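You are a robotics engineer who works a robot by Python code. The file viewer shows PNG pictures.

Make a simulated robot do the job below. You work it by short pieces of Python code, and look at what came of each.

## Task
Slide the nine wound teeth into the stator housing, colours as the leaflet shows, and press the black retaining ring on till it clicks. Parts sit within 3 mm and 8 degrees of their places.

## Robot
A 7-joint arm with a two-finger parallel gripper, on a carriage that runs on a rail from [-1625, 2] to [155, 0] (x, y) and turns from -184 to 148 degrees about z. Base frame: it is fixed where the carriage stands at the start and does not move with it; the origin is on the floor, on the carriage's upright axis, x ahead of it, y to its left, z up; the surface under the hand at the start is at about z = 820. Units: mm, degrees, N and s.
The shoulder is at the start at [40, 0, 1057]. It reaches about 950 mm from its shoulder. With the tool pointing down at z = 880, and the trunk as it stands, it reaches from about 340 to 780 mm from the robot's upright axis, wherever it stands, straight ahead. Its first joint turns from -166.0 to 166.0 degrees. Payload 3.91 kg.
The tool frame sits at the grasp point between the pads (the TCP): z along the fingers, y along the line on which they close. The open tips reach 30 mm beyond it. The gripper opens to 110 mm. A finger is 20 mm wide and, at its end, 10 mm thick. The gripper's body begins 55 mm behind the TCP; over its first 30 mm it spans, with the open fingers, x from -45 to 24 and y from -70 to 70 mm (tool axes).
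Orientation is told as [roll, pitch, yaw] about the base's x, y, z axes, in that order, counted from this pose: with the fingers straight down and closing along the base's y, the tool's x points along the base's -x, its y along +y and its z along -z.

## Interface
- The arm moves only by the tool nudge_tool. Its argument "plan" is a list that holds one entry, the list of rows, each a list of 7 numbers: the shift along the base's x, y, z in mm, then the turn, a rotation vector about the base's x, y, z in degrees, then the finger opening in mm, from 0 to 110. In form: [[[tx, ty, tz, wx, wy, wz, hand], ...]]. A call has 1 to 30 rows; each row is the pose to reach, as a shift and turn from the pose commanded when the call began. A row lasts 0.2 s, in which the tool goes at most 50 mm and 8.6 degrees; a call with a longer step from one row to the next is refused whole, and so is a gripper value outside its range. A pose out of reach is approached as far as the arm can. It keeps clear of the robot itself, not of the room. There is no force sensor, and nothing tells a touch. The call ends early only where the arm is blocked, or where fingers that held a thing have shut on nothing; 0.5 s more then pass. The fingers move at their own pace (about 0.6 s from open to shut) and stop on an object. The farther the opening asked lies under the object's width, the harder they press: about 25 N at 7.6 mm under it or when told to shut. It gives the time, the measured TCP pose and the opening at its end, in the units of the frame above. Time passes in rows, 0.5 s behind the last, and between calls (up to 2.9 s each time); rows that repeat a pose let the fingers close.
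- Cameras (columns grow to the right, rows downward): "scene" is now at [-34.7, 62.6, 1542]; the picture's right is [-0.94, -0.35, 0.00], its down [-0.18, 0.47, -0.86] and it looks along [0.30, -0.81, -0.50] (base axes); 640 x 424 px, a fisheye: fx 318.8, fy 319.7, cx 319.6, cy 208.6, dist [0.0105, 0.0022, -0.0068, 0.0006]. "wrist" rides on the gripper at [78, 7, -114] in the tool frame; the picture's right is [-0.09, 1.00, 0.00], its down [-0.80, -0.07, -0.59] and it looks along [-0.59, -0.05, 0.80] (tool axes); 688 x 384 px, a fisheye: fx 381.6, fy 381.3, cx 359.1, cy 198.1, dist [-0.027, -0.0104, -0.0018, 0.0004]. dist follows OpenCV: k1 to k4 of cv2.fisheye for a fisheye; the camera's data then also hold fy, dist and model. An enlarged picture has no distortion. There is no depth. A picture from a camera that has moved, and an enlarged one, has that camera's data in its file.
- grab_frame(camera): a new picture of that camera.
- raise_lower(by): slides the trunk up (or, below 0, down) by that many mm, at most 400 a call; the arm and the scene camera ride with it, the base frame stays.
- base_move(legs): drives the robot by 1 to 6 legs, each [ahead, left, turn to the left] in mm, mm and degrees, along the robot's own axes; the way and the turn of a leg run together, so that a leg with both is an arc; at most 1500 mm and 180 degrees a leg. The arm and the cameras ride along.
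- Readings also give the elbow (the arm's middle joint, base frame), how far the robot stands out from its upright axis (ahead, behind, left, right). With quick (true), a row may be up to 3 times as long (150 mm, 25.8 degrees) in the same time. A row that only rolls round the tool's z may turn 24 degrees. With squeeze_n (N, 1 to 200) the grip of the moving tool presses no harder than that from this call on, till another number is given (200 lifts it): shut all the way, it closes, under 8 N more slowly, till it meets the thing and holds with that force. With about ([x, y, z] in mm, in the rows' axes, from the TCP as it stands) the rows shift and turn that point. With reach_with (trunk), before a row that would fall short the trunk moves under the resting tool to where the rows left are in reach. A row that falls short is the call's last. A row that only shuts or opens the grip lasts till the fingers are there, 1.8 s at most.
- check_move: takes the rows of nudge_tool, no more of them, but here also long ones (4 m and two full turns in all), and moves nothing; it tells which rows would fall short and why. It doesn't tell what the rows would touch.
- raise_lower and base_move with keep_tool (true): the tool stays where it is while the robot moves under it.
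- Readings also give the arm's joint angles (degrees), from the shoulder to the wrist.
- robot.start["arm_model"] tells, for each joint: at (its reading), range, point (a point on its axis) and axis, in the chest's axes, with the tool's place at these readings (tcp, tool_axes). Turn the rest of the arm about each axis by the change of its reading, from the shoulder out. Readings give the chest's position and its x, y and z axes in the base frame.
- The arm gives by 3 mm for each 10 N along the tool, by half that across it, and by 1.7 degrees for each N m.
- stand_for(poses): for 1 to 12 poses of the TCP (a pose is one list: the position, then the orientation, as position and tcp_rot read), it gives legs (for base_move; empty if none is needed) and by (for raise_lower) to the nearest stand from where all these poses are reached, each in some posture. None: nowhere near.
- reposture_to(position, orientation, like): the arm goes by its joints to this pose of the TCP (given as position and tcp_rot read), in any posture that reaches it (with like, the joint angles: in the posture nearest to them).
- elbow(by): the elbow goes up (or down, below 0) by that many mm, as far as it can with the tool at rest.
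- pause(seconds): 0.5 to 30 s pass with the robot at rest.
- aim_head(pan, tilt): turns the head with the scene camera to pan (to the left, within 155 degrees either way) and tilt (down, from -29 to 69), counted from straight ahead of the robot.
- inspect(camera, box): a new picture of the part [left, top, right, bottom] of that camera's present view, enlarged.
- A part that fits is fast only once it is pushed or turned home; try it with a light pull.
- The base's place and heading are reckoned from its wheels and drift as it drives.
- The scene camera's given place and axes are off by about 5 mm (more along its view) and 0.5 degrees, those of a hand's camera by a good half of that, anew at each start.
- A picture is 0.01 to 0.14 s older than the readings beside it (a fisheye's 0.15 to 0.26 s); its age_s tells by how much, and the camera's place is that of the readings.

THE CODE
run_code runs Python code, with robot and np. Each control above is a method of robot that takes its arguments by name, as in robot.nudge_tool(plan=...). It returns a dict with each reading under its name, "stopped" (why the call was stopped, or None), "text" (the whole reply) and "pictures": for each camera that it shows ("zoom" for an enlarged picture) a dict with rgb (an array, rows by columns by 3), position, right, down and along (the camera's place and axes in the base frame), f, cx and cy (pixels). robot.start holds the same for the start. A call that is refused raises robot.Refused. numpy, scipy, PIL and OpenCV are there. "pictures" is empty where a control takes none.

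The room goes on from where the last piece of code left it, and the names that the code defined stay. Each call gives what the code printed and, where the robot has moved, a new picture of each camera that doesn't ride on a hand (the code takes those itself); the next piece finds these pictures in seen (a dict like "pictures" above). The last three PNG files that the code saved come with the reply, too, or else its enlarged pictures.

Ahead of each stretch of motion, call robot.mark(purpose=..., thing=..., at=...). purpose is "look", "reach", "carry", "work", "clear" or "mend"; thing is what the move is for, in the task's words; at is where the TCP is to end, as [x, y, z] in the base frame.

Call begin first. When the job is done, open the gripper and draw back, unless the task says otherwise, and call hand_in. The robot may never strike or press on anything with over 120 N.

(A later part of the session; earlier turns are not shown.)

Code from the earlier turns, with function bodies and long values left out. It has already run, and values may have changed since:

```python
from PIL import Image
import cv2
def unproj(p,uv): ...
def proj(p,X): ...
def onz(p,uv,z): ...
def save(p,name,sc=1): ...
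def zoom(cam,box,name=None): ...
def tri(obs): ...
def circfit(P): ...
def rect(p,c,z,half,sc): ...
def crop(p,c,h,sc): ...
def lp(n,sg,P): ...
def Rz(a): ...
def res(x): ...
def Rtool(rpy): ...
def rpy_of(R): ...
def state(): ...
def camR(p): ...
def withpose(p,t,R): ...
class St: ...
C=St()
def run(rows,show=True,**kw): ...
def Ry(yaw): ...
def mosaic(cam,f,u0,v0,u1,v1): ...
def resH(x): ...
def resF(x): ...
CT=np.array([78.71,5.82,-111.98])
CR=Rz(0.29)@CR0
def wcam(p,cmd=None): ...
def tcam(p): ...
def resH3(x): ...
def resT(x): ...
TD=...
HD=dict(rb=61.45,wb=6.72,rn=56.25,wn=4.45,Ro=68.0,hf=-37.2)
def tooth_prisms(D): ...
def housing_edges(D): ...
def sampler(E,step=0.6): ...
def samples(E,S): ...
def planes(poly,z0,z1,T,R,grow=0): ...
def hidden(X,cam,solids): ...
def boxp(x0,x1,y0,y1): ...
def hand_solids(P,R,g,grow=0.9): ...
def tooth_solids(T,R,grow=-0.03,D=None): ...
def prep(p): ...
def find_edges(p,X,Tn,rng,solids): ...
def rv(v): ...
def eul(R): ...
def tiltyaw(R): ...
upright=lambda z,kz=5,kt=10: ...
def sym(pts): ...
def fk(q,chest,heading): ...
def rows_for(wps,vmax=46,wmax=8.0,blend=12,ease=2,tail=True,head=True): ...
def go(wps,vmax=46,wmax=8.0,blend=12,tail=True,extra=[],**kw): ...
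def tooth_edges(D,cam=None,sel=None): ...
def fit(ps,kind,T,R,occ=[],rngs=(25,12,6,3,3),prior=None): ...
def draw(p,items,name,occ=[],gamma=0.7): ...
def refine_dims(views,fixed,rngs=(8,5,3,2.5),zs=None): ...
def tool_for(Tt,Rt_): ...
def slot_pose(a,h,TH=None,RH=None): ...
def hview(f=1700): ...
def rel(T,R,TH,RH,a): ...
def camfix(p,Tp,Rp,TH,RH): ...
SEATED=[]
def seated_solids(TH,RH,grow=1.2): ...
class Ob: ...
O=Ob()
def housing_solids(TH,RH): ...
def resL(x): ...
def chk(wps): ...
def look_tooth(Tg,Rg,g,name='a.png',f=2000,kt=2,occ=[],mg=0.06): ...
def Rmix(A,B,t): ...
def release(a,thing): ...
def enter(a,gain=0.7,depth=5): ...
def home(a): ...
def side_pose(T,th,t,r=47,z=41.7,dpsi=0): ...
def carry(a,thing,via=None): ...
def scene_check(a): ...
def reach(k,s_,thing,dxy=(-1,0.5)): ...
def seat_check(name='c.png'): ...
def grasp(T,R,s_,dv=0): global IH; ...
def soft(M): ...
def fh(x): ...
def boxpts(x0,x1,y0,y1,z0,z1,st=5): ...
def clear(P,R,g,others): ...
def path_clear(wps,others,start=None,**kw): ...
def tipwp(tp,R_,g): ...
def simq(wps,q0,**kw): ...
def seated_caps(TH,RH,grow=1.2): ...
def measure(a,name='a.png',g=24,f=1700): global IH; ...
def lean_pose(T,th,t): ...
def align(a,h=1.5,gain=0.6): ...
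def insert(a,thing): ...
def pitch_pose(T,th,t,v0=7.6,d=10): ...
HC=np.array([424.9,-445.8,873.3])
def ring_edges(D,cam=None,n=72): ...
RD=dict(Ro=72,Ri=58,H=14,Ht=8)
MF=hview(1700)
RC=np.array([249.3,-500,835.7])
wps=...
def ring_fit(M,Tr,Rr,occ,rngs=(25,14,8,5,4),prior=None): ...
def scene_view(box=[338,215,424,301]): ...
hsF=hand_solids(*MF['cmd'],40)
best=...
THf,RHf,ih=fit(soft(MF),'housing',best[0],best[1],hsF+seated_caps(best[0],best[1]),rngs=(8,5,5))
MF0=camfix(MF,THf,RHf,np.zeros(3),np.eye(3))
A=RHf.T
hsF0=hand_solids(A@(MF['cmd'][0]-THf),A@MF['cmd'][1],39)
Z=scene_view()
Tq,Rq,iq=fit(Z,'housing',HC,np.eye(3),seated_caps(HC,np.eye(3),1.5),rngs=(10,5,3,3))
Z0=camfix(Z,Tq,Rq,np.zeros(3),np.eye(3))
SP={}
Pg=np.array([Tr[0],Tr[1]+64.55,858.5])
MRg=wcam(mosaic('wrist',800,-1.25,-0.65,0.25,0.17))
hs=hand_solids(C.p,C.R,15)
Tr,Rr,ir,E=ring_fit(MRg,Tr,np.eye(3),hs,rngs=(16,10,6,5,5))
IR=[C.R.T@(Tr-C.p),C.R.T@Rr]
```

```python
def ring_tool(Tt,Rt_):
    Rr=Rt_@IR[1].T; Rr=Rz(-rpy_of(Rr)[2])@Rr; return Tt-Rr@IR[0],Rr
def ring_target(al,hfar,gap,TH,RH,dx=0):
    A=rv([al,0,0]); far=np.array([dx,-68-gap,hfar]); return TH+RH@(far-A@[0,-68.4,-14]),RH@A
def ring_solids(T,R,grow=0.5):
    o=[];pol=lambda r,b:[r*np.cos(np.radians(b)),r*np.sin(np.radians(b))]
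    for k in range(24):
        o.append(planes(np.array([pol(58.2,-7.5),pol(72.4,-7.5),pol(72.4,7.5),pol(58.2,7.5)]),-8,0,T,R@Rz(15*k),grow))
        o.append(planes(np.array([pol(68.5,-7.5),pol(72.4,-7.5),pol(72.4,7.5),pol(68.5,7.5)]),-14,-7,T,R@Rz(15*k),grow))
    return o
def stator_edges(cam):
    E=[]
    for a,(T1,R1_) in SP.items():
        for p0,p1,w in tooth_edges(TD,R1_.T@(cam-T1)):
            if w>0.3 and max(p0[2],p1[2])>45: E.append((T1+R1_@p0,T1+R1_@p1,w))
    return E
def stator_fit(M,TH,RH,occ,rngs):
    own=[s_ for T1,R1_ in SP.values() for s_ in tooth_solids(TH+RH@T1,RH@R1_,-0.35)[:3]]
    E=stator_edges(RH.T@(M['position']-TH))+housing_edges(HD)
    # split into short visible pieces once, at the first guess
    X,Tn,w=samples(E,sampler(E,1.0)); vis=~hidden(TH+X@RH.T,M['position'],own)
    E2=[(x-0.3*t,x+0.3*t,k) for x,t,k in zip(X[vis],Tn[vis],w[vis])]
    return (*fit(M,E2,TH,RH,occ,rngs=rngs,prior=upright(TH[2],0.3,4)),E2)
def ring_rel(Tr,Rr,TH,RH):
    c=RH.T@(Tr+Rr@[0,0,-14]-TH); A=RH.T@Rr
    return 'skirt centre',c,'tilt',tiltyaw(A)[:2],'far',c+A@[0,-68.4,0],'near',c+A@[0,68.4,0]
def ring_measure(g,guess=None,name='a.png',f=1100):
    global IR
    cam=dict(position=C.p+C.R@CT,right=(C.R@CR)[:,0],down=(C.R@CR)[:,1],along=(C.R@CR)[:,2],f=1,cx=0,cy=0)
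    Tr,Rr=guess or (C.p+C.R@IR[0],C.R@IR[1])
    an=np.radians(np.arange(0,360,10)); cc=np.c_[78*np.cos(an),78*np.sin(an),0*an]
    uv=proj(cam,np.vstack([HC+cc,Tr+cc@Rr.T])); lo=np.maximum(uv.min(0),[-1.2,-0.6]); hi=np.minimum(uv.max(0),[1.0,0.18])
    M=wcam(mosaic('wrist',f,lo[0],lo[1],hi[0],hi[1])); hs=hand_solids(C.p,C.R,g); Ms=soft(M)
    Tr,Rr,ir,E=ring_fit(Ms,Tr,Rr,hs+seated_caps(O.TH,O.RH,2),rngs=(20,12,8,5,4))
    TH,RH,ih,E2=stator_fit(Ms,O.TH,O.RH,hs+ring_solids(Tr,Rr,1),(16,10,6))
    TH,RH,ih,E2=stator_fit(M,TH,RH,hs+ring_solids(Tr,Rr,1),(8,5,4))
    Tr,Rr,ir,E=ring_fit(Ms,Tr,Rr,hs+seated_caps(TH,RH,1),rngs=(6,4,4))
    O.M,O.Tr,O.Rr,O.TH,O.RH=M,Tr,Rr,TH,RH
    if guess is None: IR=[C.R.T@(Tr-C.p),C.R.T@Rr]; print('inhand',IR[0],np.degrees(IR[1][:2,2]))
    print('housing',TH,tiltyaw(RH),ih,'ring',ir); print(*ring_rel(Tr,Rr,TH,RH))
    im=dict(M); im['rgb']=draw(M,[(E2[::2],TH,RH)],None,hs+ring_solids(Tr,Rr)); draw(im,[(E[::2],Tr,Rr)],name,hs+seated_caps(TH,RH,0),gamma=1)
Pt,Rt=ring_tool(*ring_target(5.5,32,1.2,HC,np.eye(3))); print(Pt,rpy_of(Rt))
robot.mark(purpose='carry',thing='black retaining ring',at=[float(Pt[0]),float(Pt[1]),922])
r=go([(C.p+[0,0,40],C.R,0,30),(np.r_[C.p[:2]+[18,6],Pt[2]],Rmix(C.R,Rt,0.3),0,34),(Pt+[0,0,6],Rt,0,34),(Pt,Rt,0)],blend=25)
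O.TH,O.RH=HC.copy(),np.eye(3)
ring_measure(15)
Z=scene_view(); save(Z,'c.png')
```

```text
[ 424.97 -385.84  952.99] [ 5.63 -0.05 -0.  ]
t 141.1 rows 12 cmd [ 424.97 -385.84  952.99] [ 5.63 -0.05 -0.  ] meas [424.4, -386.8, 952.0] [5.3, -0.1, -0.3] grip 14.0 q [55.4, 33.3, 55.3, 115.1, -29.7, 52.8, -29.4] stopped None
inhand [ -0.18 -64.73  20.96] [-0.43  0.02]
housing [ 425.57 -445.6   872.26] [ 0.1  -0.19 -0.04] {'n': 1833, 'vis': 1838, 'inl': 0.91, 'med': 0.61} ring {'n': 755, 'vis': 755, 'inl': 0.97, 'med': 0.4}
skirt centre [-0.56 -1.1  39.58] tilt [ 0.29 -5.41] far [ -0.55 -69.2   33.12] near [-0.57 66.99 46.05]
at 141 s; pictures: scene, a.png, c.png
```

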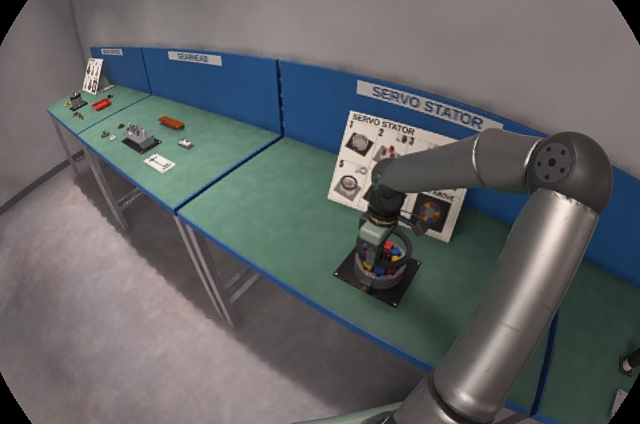

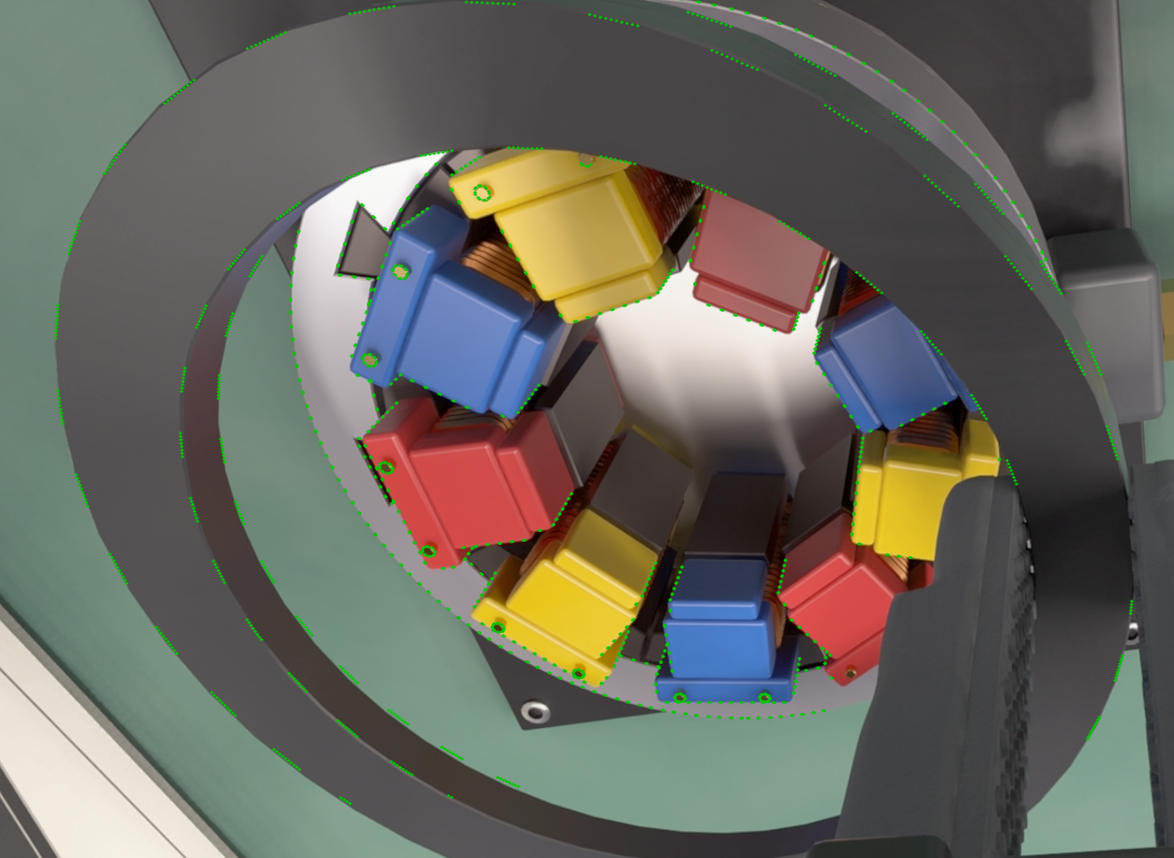

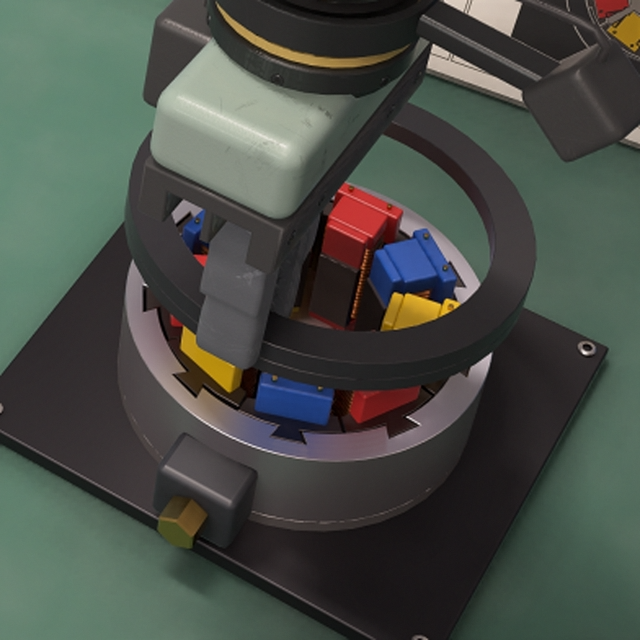

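```python
THt=O.TH.copy(); THt[2]=HC[2]
Pt,Rt=ring_tool(*ring_target(7,1.5,1.3,THt,np.eye(3))); print(Pt,rpy_of(Rt))
r=go([(Pt+[0,0,16],Rt,0),(Pt,Rt,0)],vmax=10,blend=4)
ring_measure(15)
def ring_scene(g):
    Z=scene_view(); Z=withpose(Z,Z['position']+O.TH-HC,camR(Z))
    occ=hand_solids(C.p,C.R,g,3)+[planes(boxp(20,115,-15,30),-160,-90,C.p,C.R,3),planes(boxp(-50,50,-50,50),-300,-100,C.p,C.R,3)]
    Tq,Rq,iq,_=stator_fit(Z,O.TH,np.eye(3),occ+ring_solids(O.Tr,O.Rr,2),(14,8,4,3))
    Z2=camfix(Z,Tq,Rq,O.TH,O.RH); Z2['occ']=occ+seated_caps(O.TH,O.RH,1)
    Ms=soft(O.M); Ms['occ']=hand_solids(C.p,C.R,g)+seated_caps(O.TH,O.RH,1)
    E=[e for e in ring_edges(RD) if e[2]==1]
    T2,R2,i2=fit([Ms,Z2],E,O.Tr,O.Rr,rngs=(6,4,3),prior=lambda T,R:[3*tiltyaw(R)[2]]); print('two cams',*ring_rel(T2,R2,O.TH,O.RH),iq,i2)
    save(Z,'c.png',1.6); return T2,R2
_=ring_scene(15)
```

```text
[ 425.18 -387.03  925.75] [ 7.02 -0.43 -0.  ]
t 142.3 rows 5 cmd [ 425.18 -387.03  925.75] [ 7.02 -0.43 -0.  ] meas [425.6, -387.1, 925.6] [7.2, -0.3, -0.3] grip 14.0 q [53.5, 36.8, 52.7, 115.0, -31.3, 51.1, -28.8] stopped None
inhand [ -0.25 -64.68  20.89] [-0.29  0.  ]
housing [ 424.61 -446.33  872.57] [-0.15  0.12 -0.04] {'n': 1475, 'vis': 1475, 'inl': 0.88, 'med': 0.66} ring {'n': 755, 'vis': 755, 'inl': 0.95, 'med': 0.52}
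skirt centre [ 1.09 -0.66 10.63] tilt [ 0.02 -7.13] far [  1.19 -68.53   2.13] near [ 1.   67.21 19.14]
two cams skirt centre [ 1.13 -0.7  10.47] tilt [ 0.06 -6.98] far [  1.19 -68.59   2.14] near [ 1.07 67.19 18.8 ] {'n': 595, 'vis': 620, 'inl': 0.95, 'med': 0.25} {'n': 1106, 'vis': 1110, 'inl': 0.95, 'med': 0.5}
at 142 s; pictures: scene, a.png, c.png
```

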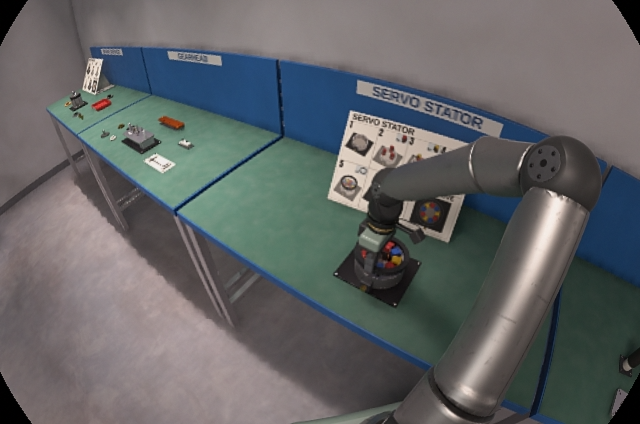

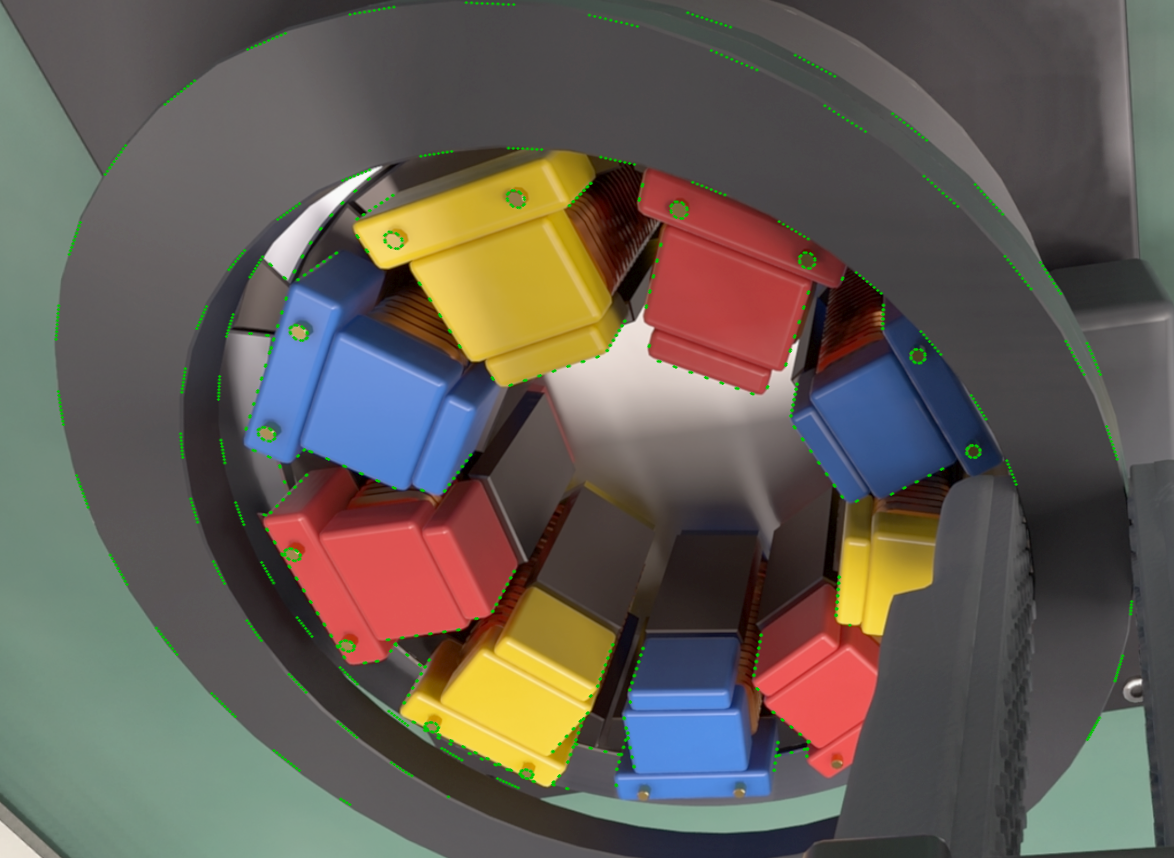

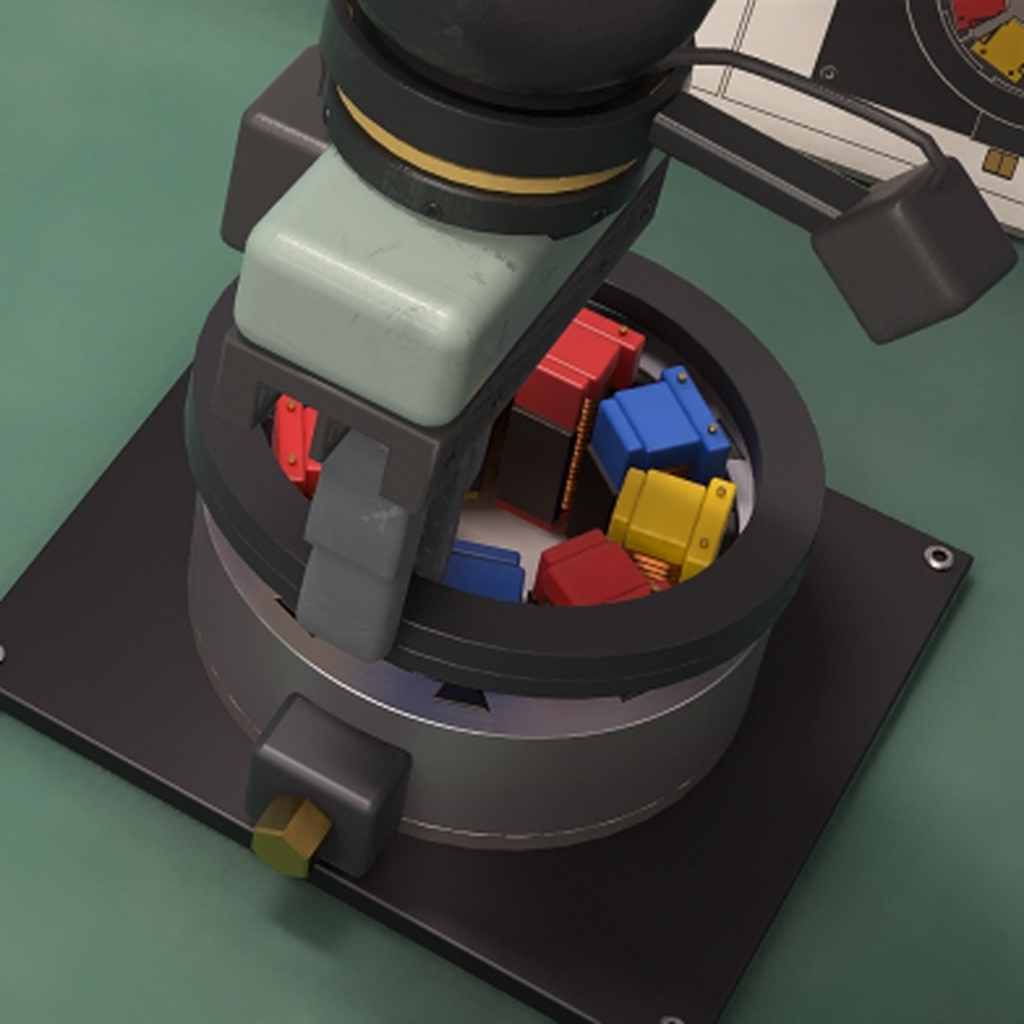

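```python
r=run([[-0.8,-0.4,-0.8,0,0,0,0],[-0.8,-0.4,-3.4,0,0,0,0],[-0.8,-0.2,-3.9,0,0,0,0],[-0.8,0.8,-3.9,0,0,0,0],[-0.8,1.05,-3.9,0,0,0,0],[-0.8,1.1,-3.9,0,0,0,0]])
ring_measure(15); _=ring_scene(15)
print('inner finger tip above rim',O.RH.T@(C.p+C.R@[0,-17,30]-O.TH))
```

```text
t 143.8 rows 6 cmd [ 424.38 -385.93  921.85] [ 7.02 -0.43 -0.  ] meas [423.8, -387.2, 922.6] [7.2, -0.3, -0.2] grip 14.0 q [53.5, 36.9, 52.4, 115.4, -31.5, 50.4, -28.7] stopped None
inhand [ -0.25 -64.68  20.89] [-0.25 -0.02]
housing [ 425.38 -446.17  873.15] [-0.26  0.15 -0.04] {'n': 1362, 'vis': 1364, 'inl': 0.88, 'med': 0.67} ring {'n': 752, 'vis': 752, 'inl': 0.96, 'med': 0.57}
skirt centre [-0.46  0.29  6.17] tilt [ 0.08 -7.17] far [ -0.4  -67.57  -2.38] near [-0.52 68.16 14.73]
two cams skirt centre [-0.41  0.11  5.8 ] tilt [-0.11 -6.99] far [ -0.39 -67.78  -2.54] near [-0.43 68.   14.15] {'n': 516, 'vis': 517, 'inl': 1.0, 'med': 0.27} {'n': 1113, 'vis': 1114, 'inl': 0.91, 'med': 0.53}
inner finger tip above rim [-0.72 46.99 16.97]
at 144 s; pictures: scene, a.png, c.png
```

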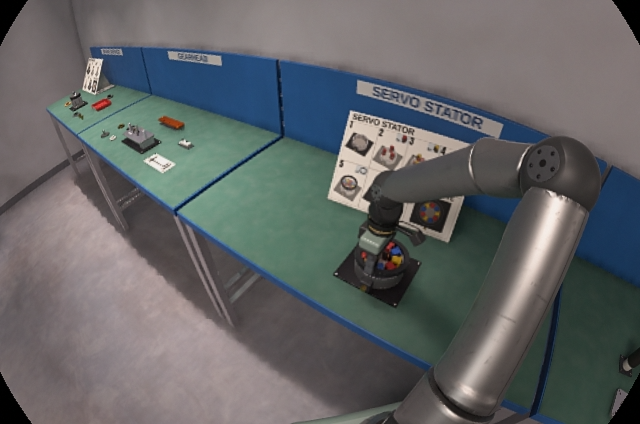

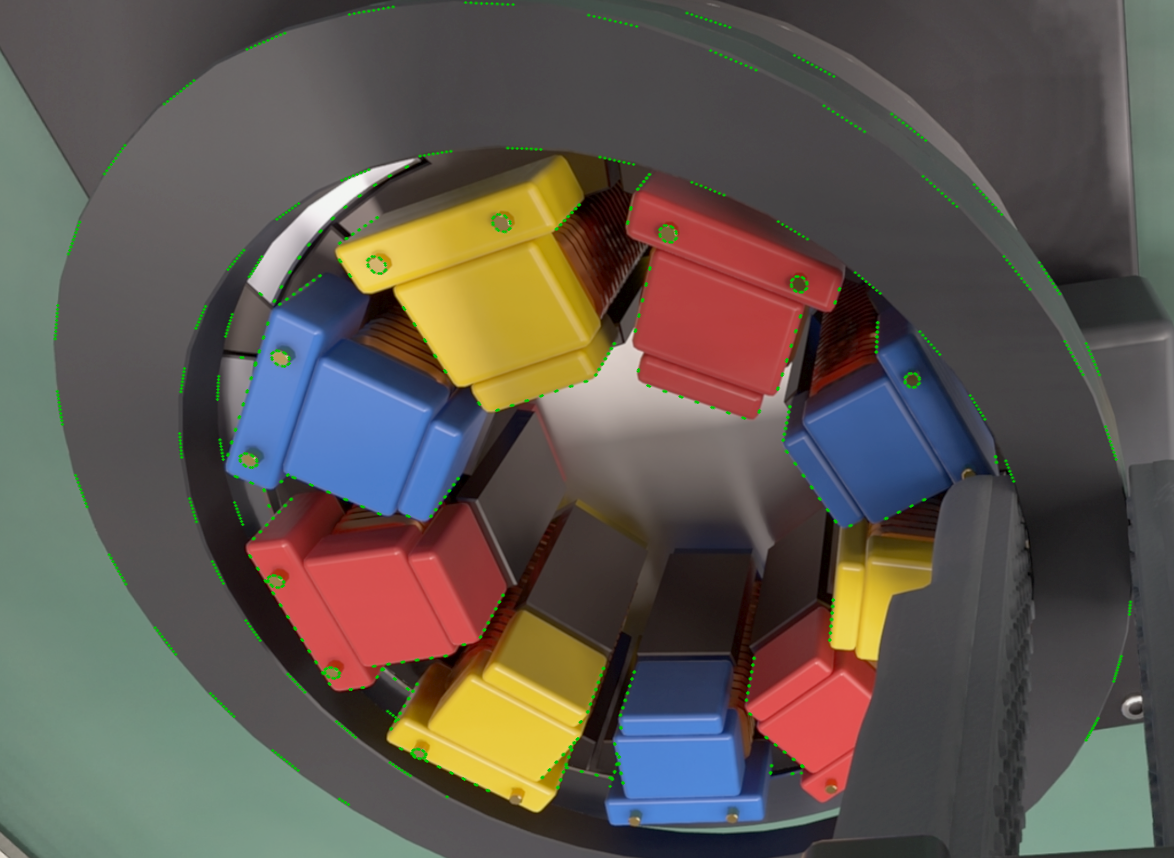

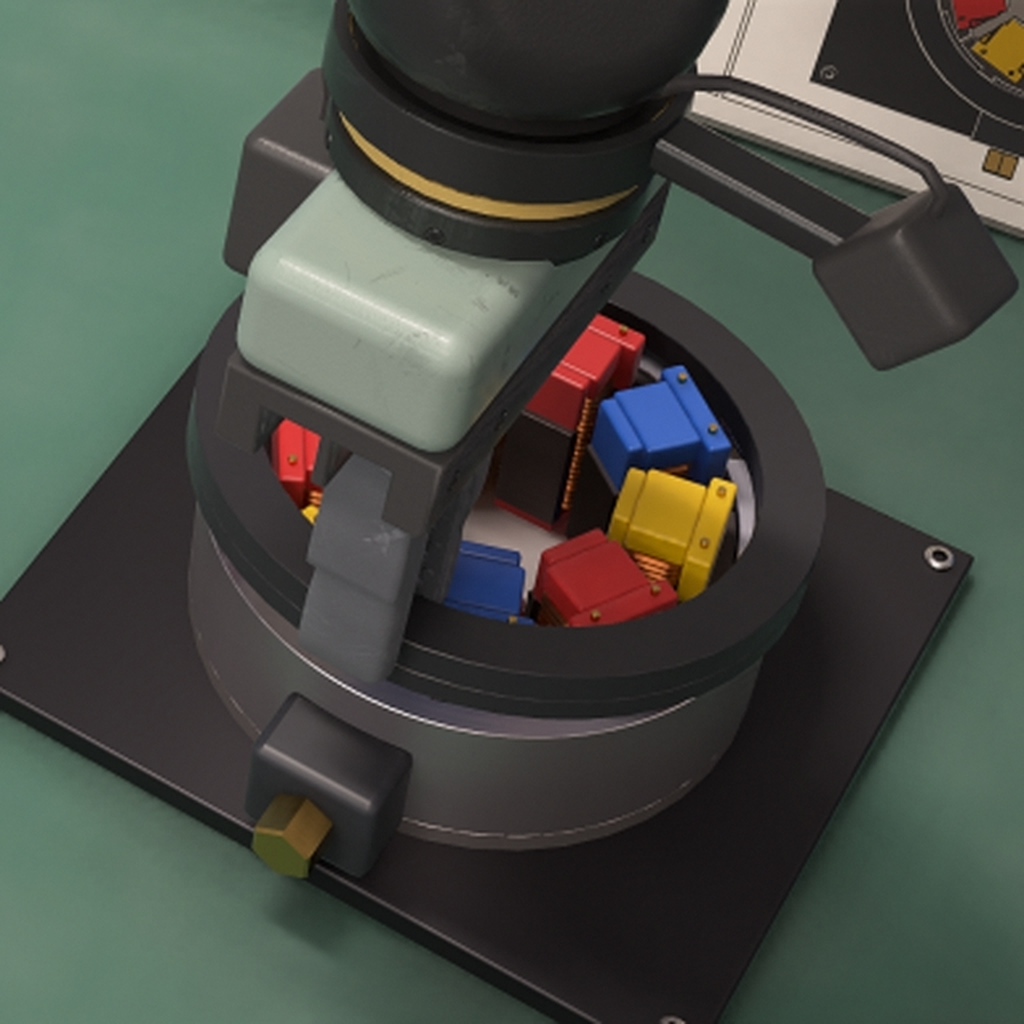

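```python
robot.mark(purpose='clear',thing='black retaining ring',at=[float(C.p[0]),float(C.p[1]),float(C.p[2]+12)])
r=run([[0,0,0,0,0,0,19.5],[0,0,1,0,0,0,19.5],[0,-0.8,7,0,0,0,23],[0,-1.4,12,0,0,0,28]])
ring_measure(27,guess=(O.TH+[0,0,13],np.eye(3))); _=ring_scene(27)
```

```text
t 145.5 rows 4 cmd [ 424.38 -387.33  933.85] [ 7.02 -0.43 -0.  ] meas [423.3, -390.2, 933.2] [7.2, -0.3, -0.2] grip 28.4 q [54.4, 35.9, 53.4, 114.8, -30.3, 51.9, -29.8] stopped None
housing [ 426.27 -445.58  874.6 ] [-0.08  0.22 -0.07] {'n': 1588, 'vis': 1588, 'inl': 0.89, 'med': 0.61} ring {'n': 844, 'vis': 851, 'inl': 0.91, 'med': 0.37}
skirt centre [-0.21  0.34 -3.99] tilt [ 0.04 -0.34] far [ -0.11 -68.06  -4.39] near [-0.31 68.74 -3.58]
two cams skirt centre [-0.21  0.35 -4.34] tilt [0.17 0.17] far [ -0.16 -68.05  -4.13] near [-0.27 68.75 -4.54] {'n': 617, 'vis': 630, 'inl': 0.95, 'med': 0.32} {'n': 1408, 'vis': 1416, 'inl': 0.94, 'med': 0.57}
at 145 s; pictures: scene, a.png, c.png
```

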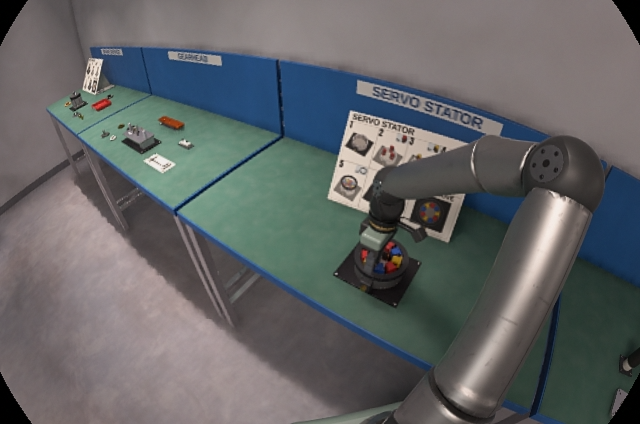

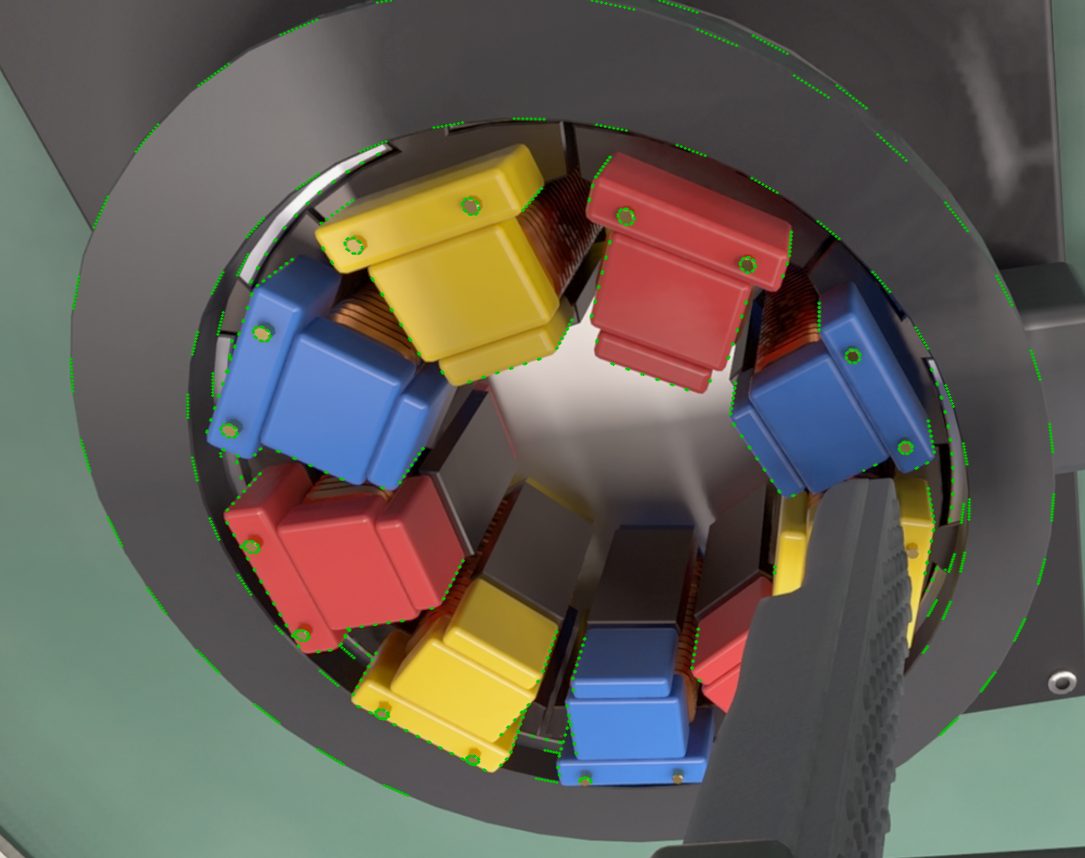

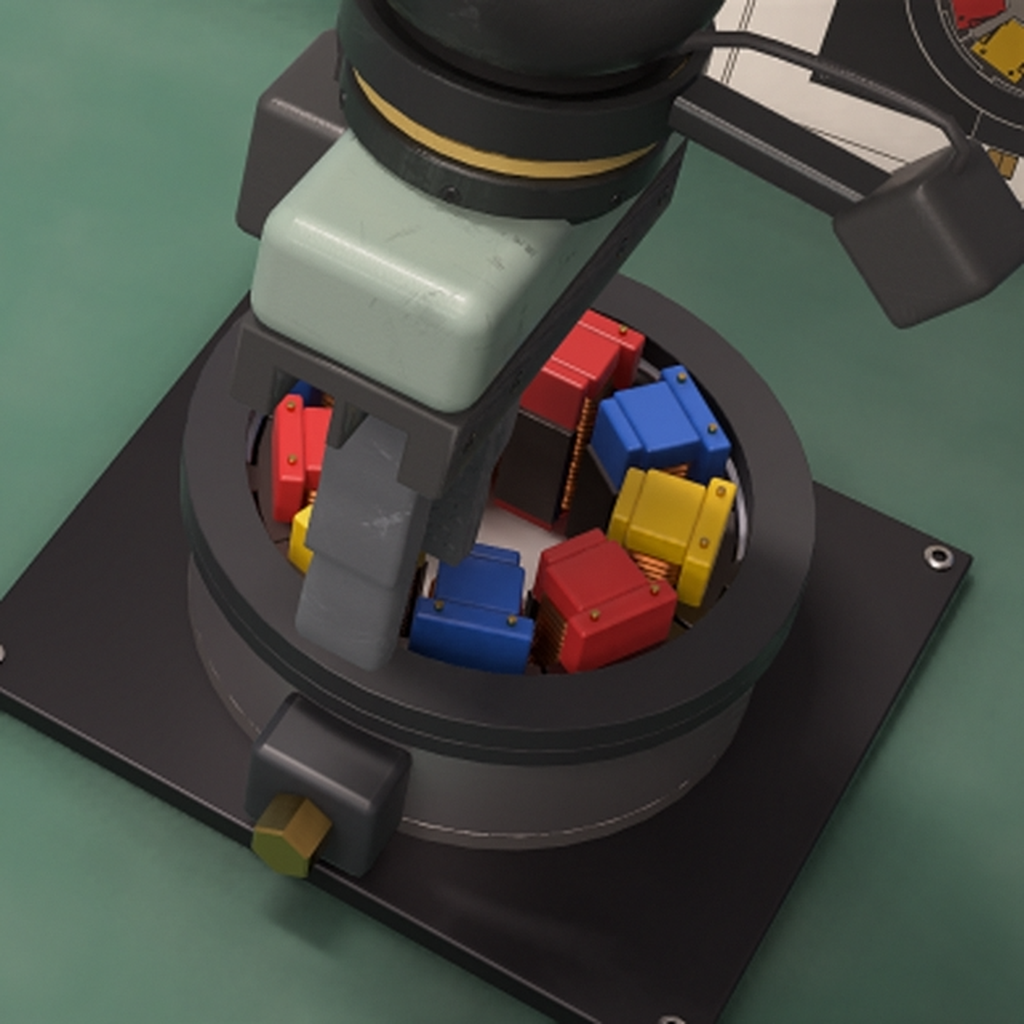

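```python
Zbefore=zoom('scene',[338,215,424,301])
robot.mark(purpose='reach',thing='black retaining ring',at=[425.3,-445.5,913])
r=go([((425.3,-445.5,936),Ry(0),110),((425.3,-445.5,925),Ry(0),110)],vmax=24,blend=8)
ring_measure(110,guess=(HC+[0,0,9.8],np.eye(3)),f=1400); _=ring_scene(110)
print('fingers rel. housing',O.RH.T@(C.p+C.R@[0,55,30]-O.TH),O.RH.T@(C.p+C.R@[0,-55,30]-O.TH))
Mbefore=O.M
```

```text
t 146.8 rows 6 cmd [ 425.3 -445.5  925. ] [-0.  0. -0.] meas [425.8, -447.6, 924.1] [0.0, 0.2, -0.1] grip 109.5 q [51.2, 38.7, 48.8, 108.9, -37.9, 50.2, -28.2] stopped None
housing [ 425.2  -445.07  870.9 ] [-0.24  0.11 -0.01] {'n': 2186, 'vis': 2186, 'inl': 0.87, 'med': 0.58} ring {'n': 772, 'vis': 772, 'inl': 0.86, 'med': 0.52}
skirt centre [-0.19  0.08 -3.7 ] tilt [ 0.95 -0.3 ] far [ -0.09 -68.32  -4.06] near [-0.29 68.48 -3.34]
two cams skirt centre [-0.06  0.18 -4.33] tilt [0.02 0.27] far [ -0.02 -68.22  -4.01] near [-0.09 68.58 -4.65] {'n': 944, 'vis': 956, 'inl': 0.96, 'med': 0.29} {'n': 1642, 'vis': 1684, 'inl': 0.87, 'med': 0.73}
fingers rel. housing [ 0.19 54.53 24.2 ] [  0.21 -55.47  23.99]
at 147 s; pictures: scene, a.png, c.png
```

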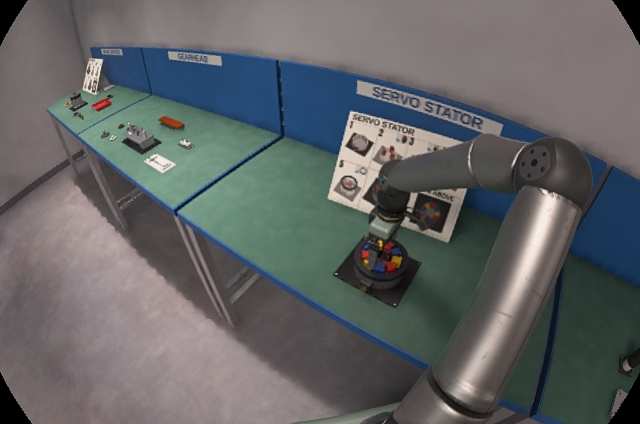

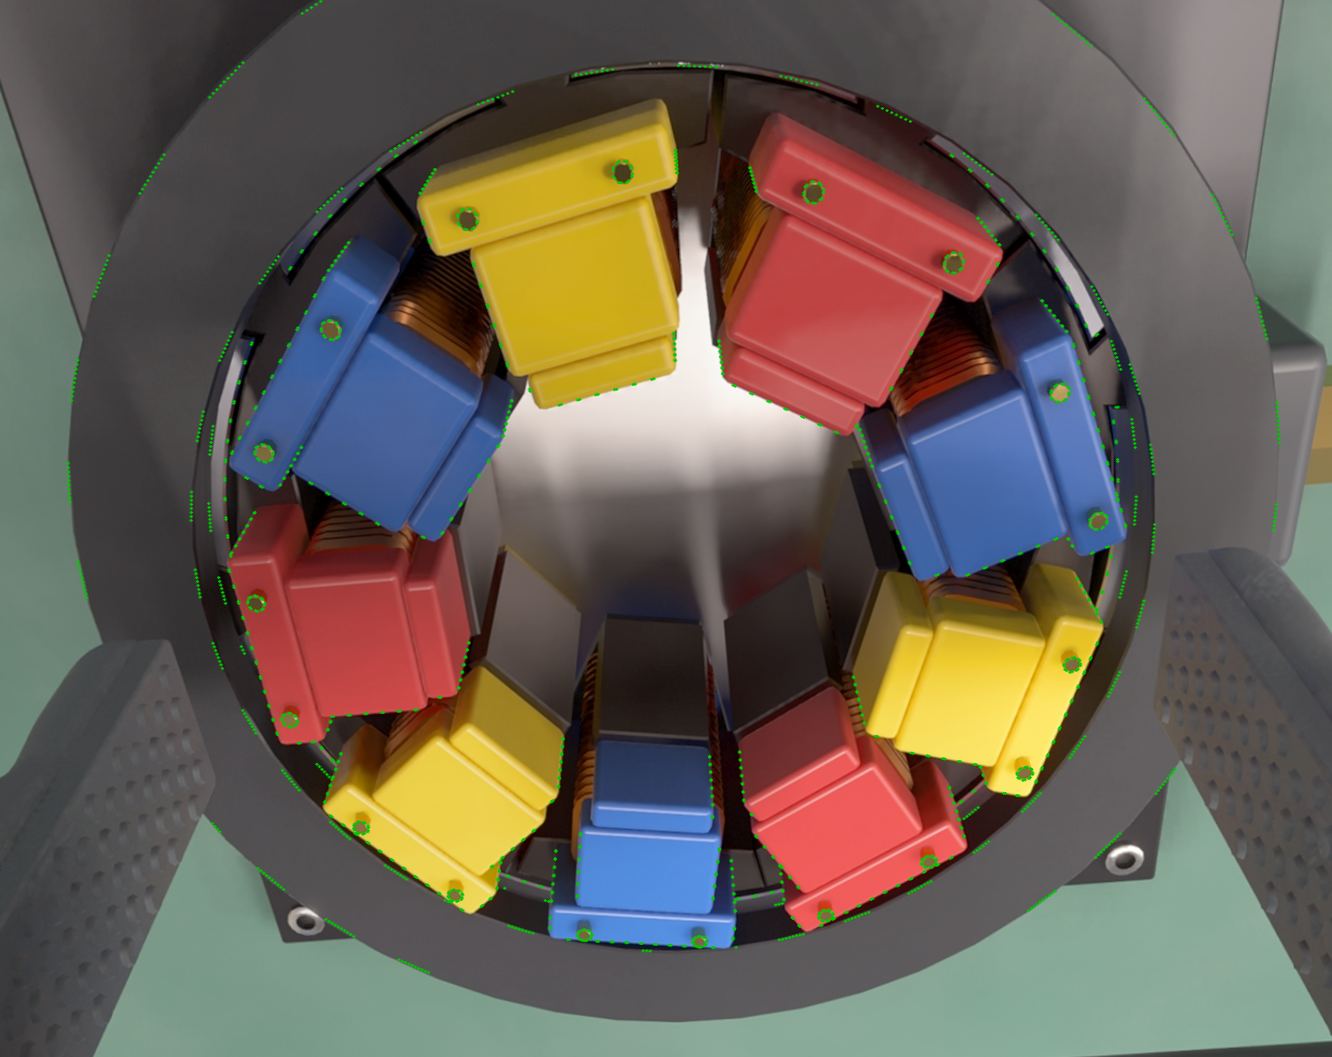

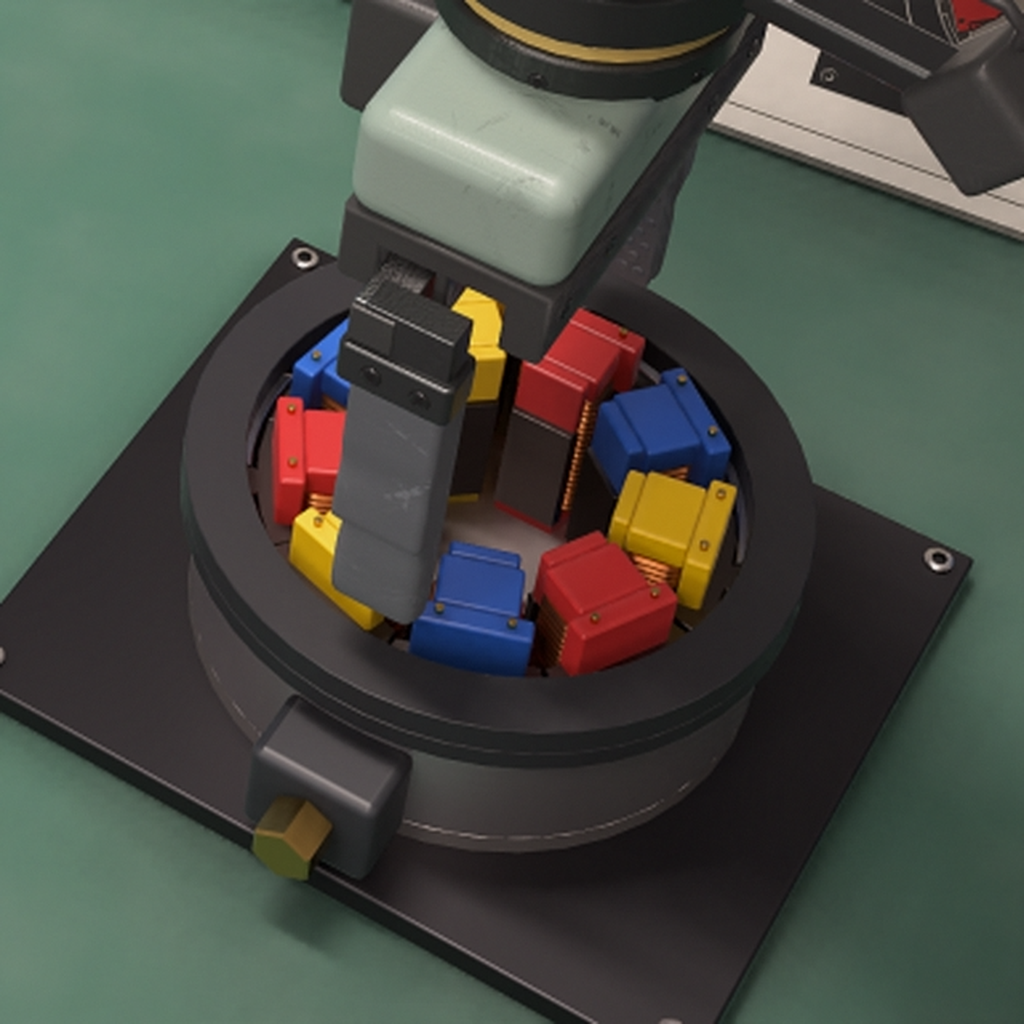

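```python
robot.mark(purpose='work',thing='black retaining ring',at=[425.2,-445,911])
r=run([[-0.1,0.7,float(z),0,0,0,110] for z in (-4,-9,-13,-17,-21,-24,-25.6,-26)])
O.TH=O.TH.copy(); O.TH[2]=HC[2]-(r['position'][2]-C.p[2])
ring_measure(110,guess=(O.TH+[0,0,8.5],np.eye(3)),f=1400); _=ring_scene(110)
print('fingers rel. housing',O.RH.T@(C.p+C.R@[0,55,30]-O.TH),O.RH.T@(C.p+C.R@[0,-55,30]-O.TH))
```

```text
t 148.6 rows 8 cmd [ 425.2 -444.8  899. ] [-0.  0. -0.] meas [425.4, -445.2, 909.6] [-0.1, 0.1, -0.2] grip 109.4 q [49.9, 40.0, 47.1, 109.4, -39.3, 48.4, -27.0] stopped None
housing [ 425.04 -445.16  862.56] [-0.21 -0.05  0.06] {'n': 1782, 'vis': 1782, 'inl': 0.9, 'med': 0.62} ring {'n': 584, 'vis': 584, 'inl': 0.85, 'med': 0.61}
skirt centre [-0.24 -0.11 -4.94] tilt [ 0.92 -0.18] far [ -0.44 -68.51  -5.15] near [-0.04 68.29 -4.73]
two cams skirt centre [-0.13  0.06 -5.51] tilt [0.11 0.37] far [ -0.34 -68.34  -5.07] near [ 0.09 68.46 -5.94] {'n': 832, 'vis': 835, 'inl': 0.97, 'med': 0.28} {'n': 1335, 'vis': 1356, 'inl': 0.86, 'med': 0.67}
fingers rel. housing [ 0.24 55.36  6.4 ] [  0.12 -54.64   6.49]
at 149 s; pictures: scene, a.png, c.png
```

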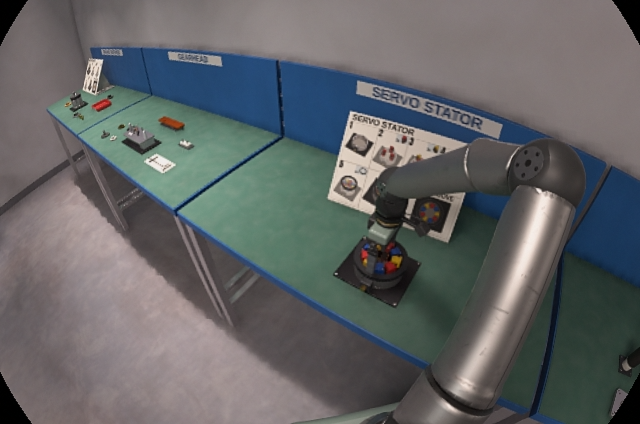

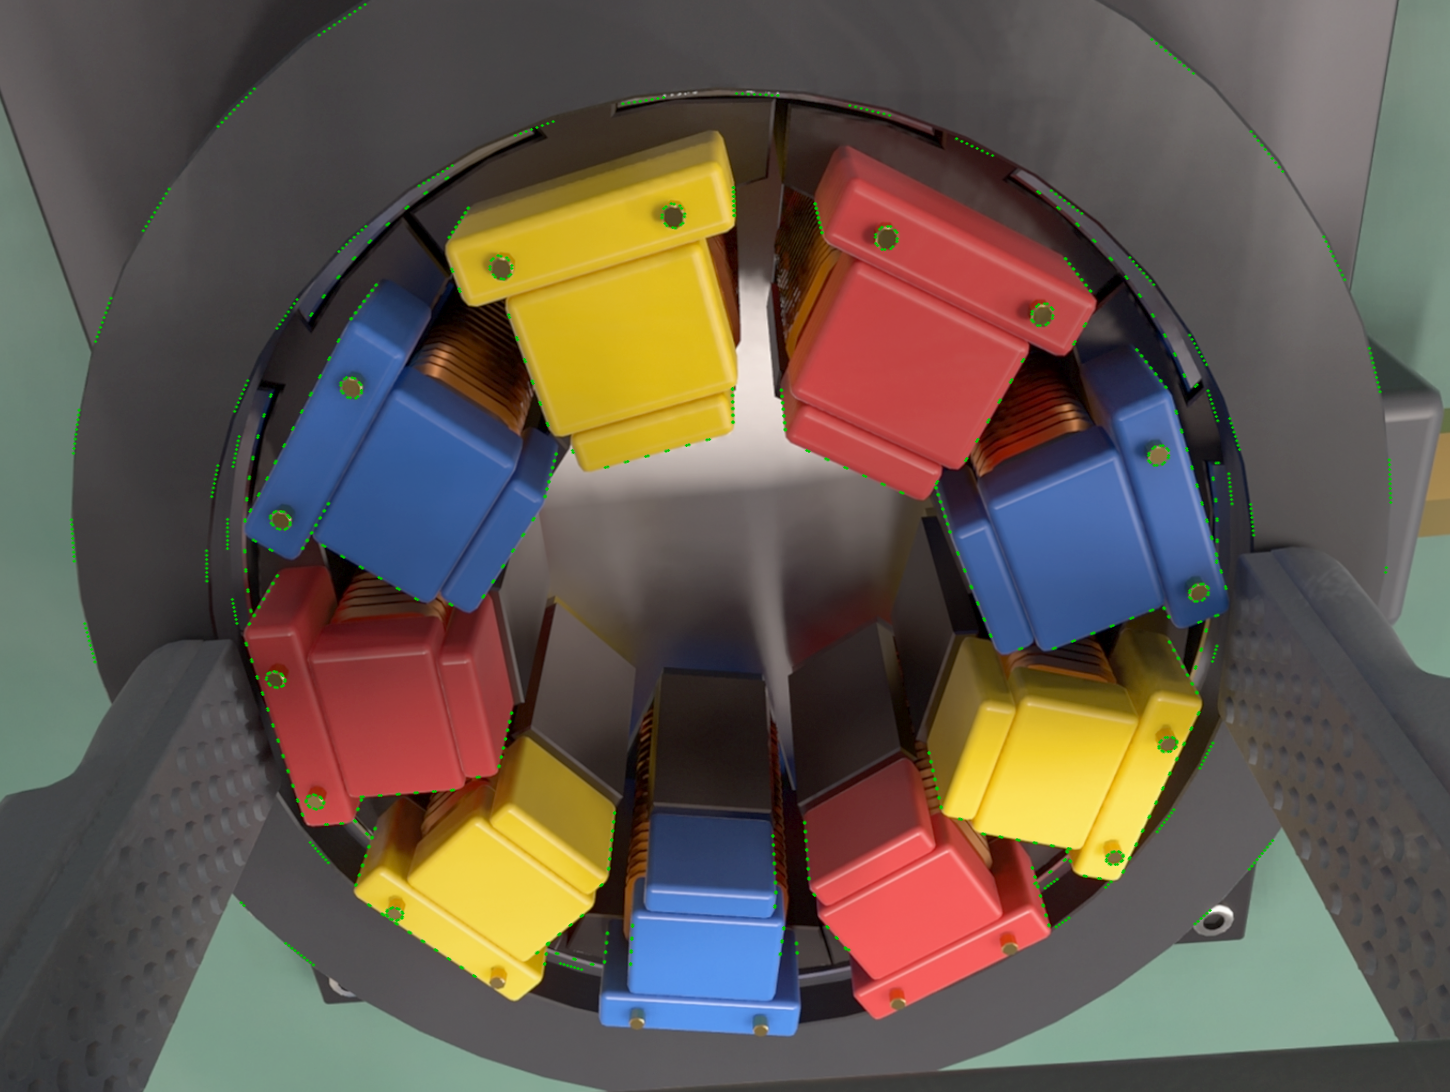

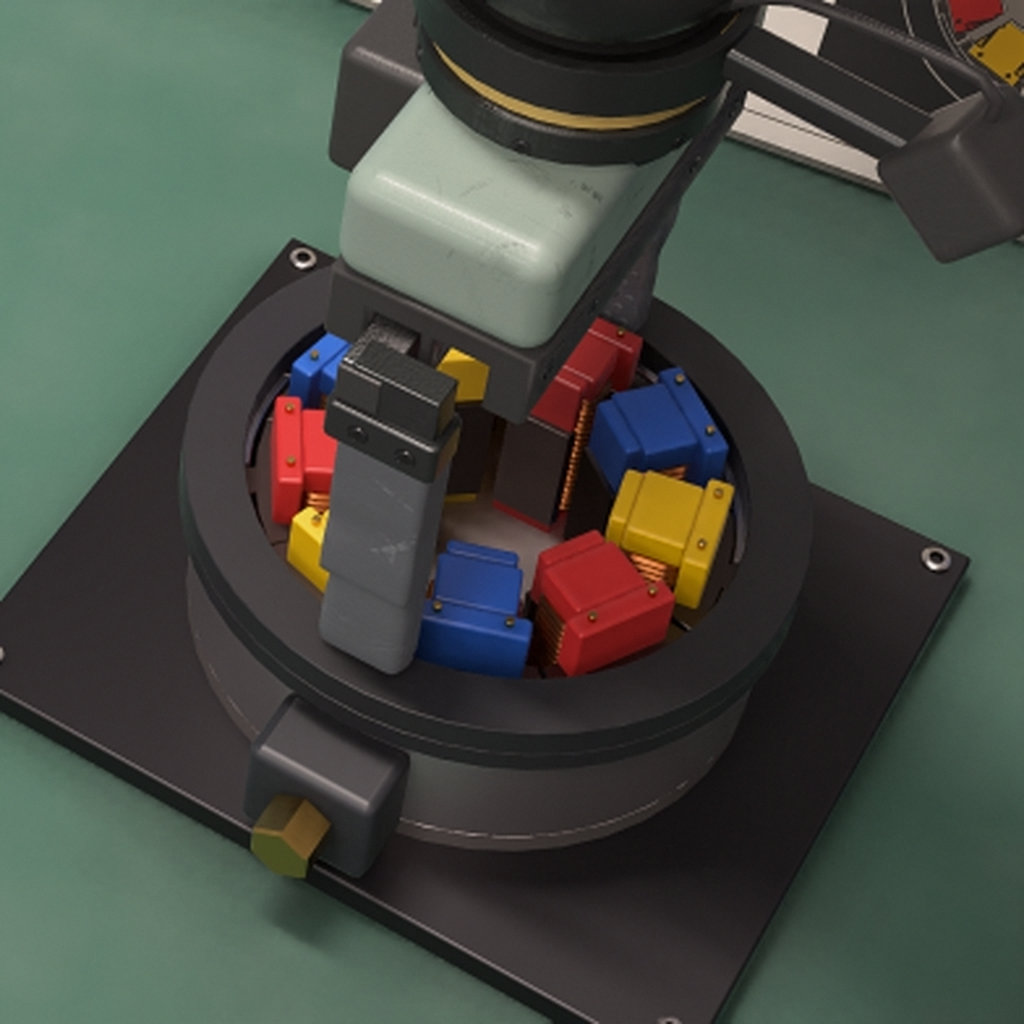

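```python
Mj=wcam(mosaic('wrist',2800,-0.17,0.02,0.14,0.16)); 
def unwrap(M,TH,RH,a0,a1,r=58,z0=-6,z1=11,sc=24):
    an=np.radians(np.linspace(a0,a1,int(np.radians(abs(a1-a0))*r*sc))); zs=np.linspace(z1,z0,int((z1-z0)*sc))
    A_,Z_=np.meshgrid(an,zs); X=TH+np.c_[r*np.cos(A_.ravel()),r*np.sin(A_.ravel()),Z_.ravel()]@RH.T
    uv=proj(M,X).reshape(*A_.shape,2).astype('f4'); im=cv2.remap(M['rgb'],uv[...,0],uv[...,1],cv2.INTER_CUBIC)
    im=(255*np.clip(im/140.,0,1)**0.7).astype('u1').copy()
    for z in (0,8): 
        y=int((z1-z)*sc)
        for x in range(0,im.shape[1],60): cv2.line(im,(x,y),(x+12,y),(0,255,0))
    return im
THb,RHb,_,_=stator_fit(Mbefore,np.array([425.2,-445.07,870.9]),np.eye(3),hand_solids(*Mbefore['cmd'],110)+ring_solids(np.array([425.2,-445.07,880.6]),np.eye(3),1),(8,5,4))
a=unwrap(Mbefore,THb,RHb,-40,20); b=unwrap(Mj,O.TH,O.RH,-40,20)
Image.fromarray(np.vstack([a,b])).save('a.png')
Mk=wcam(mosaic('wrist',2200,-0.45,-0.40,-0.25,-0.12))
a=unwrap(Mbefore,THb,RHb,215,270); b=unwrap(Mk,O.TH,O.RH,215,270)
Image.fromarray(np.vstack([a,b])).save('b.png')
```

```text
at 149 s; pictures: a.png, b.png
```

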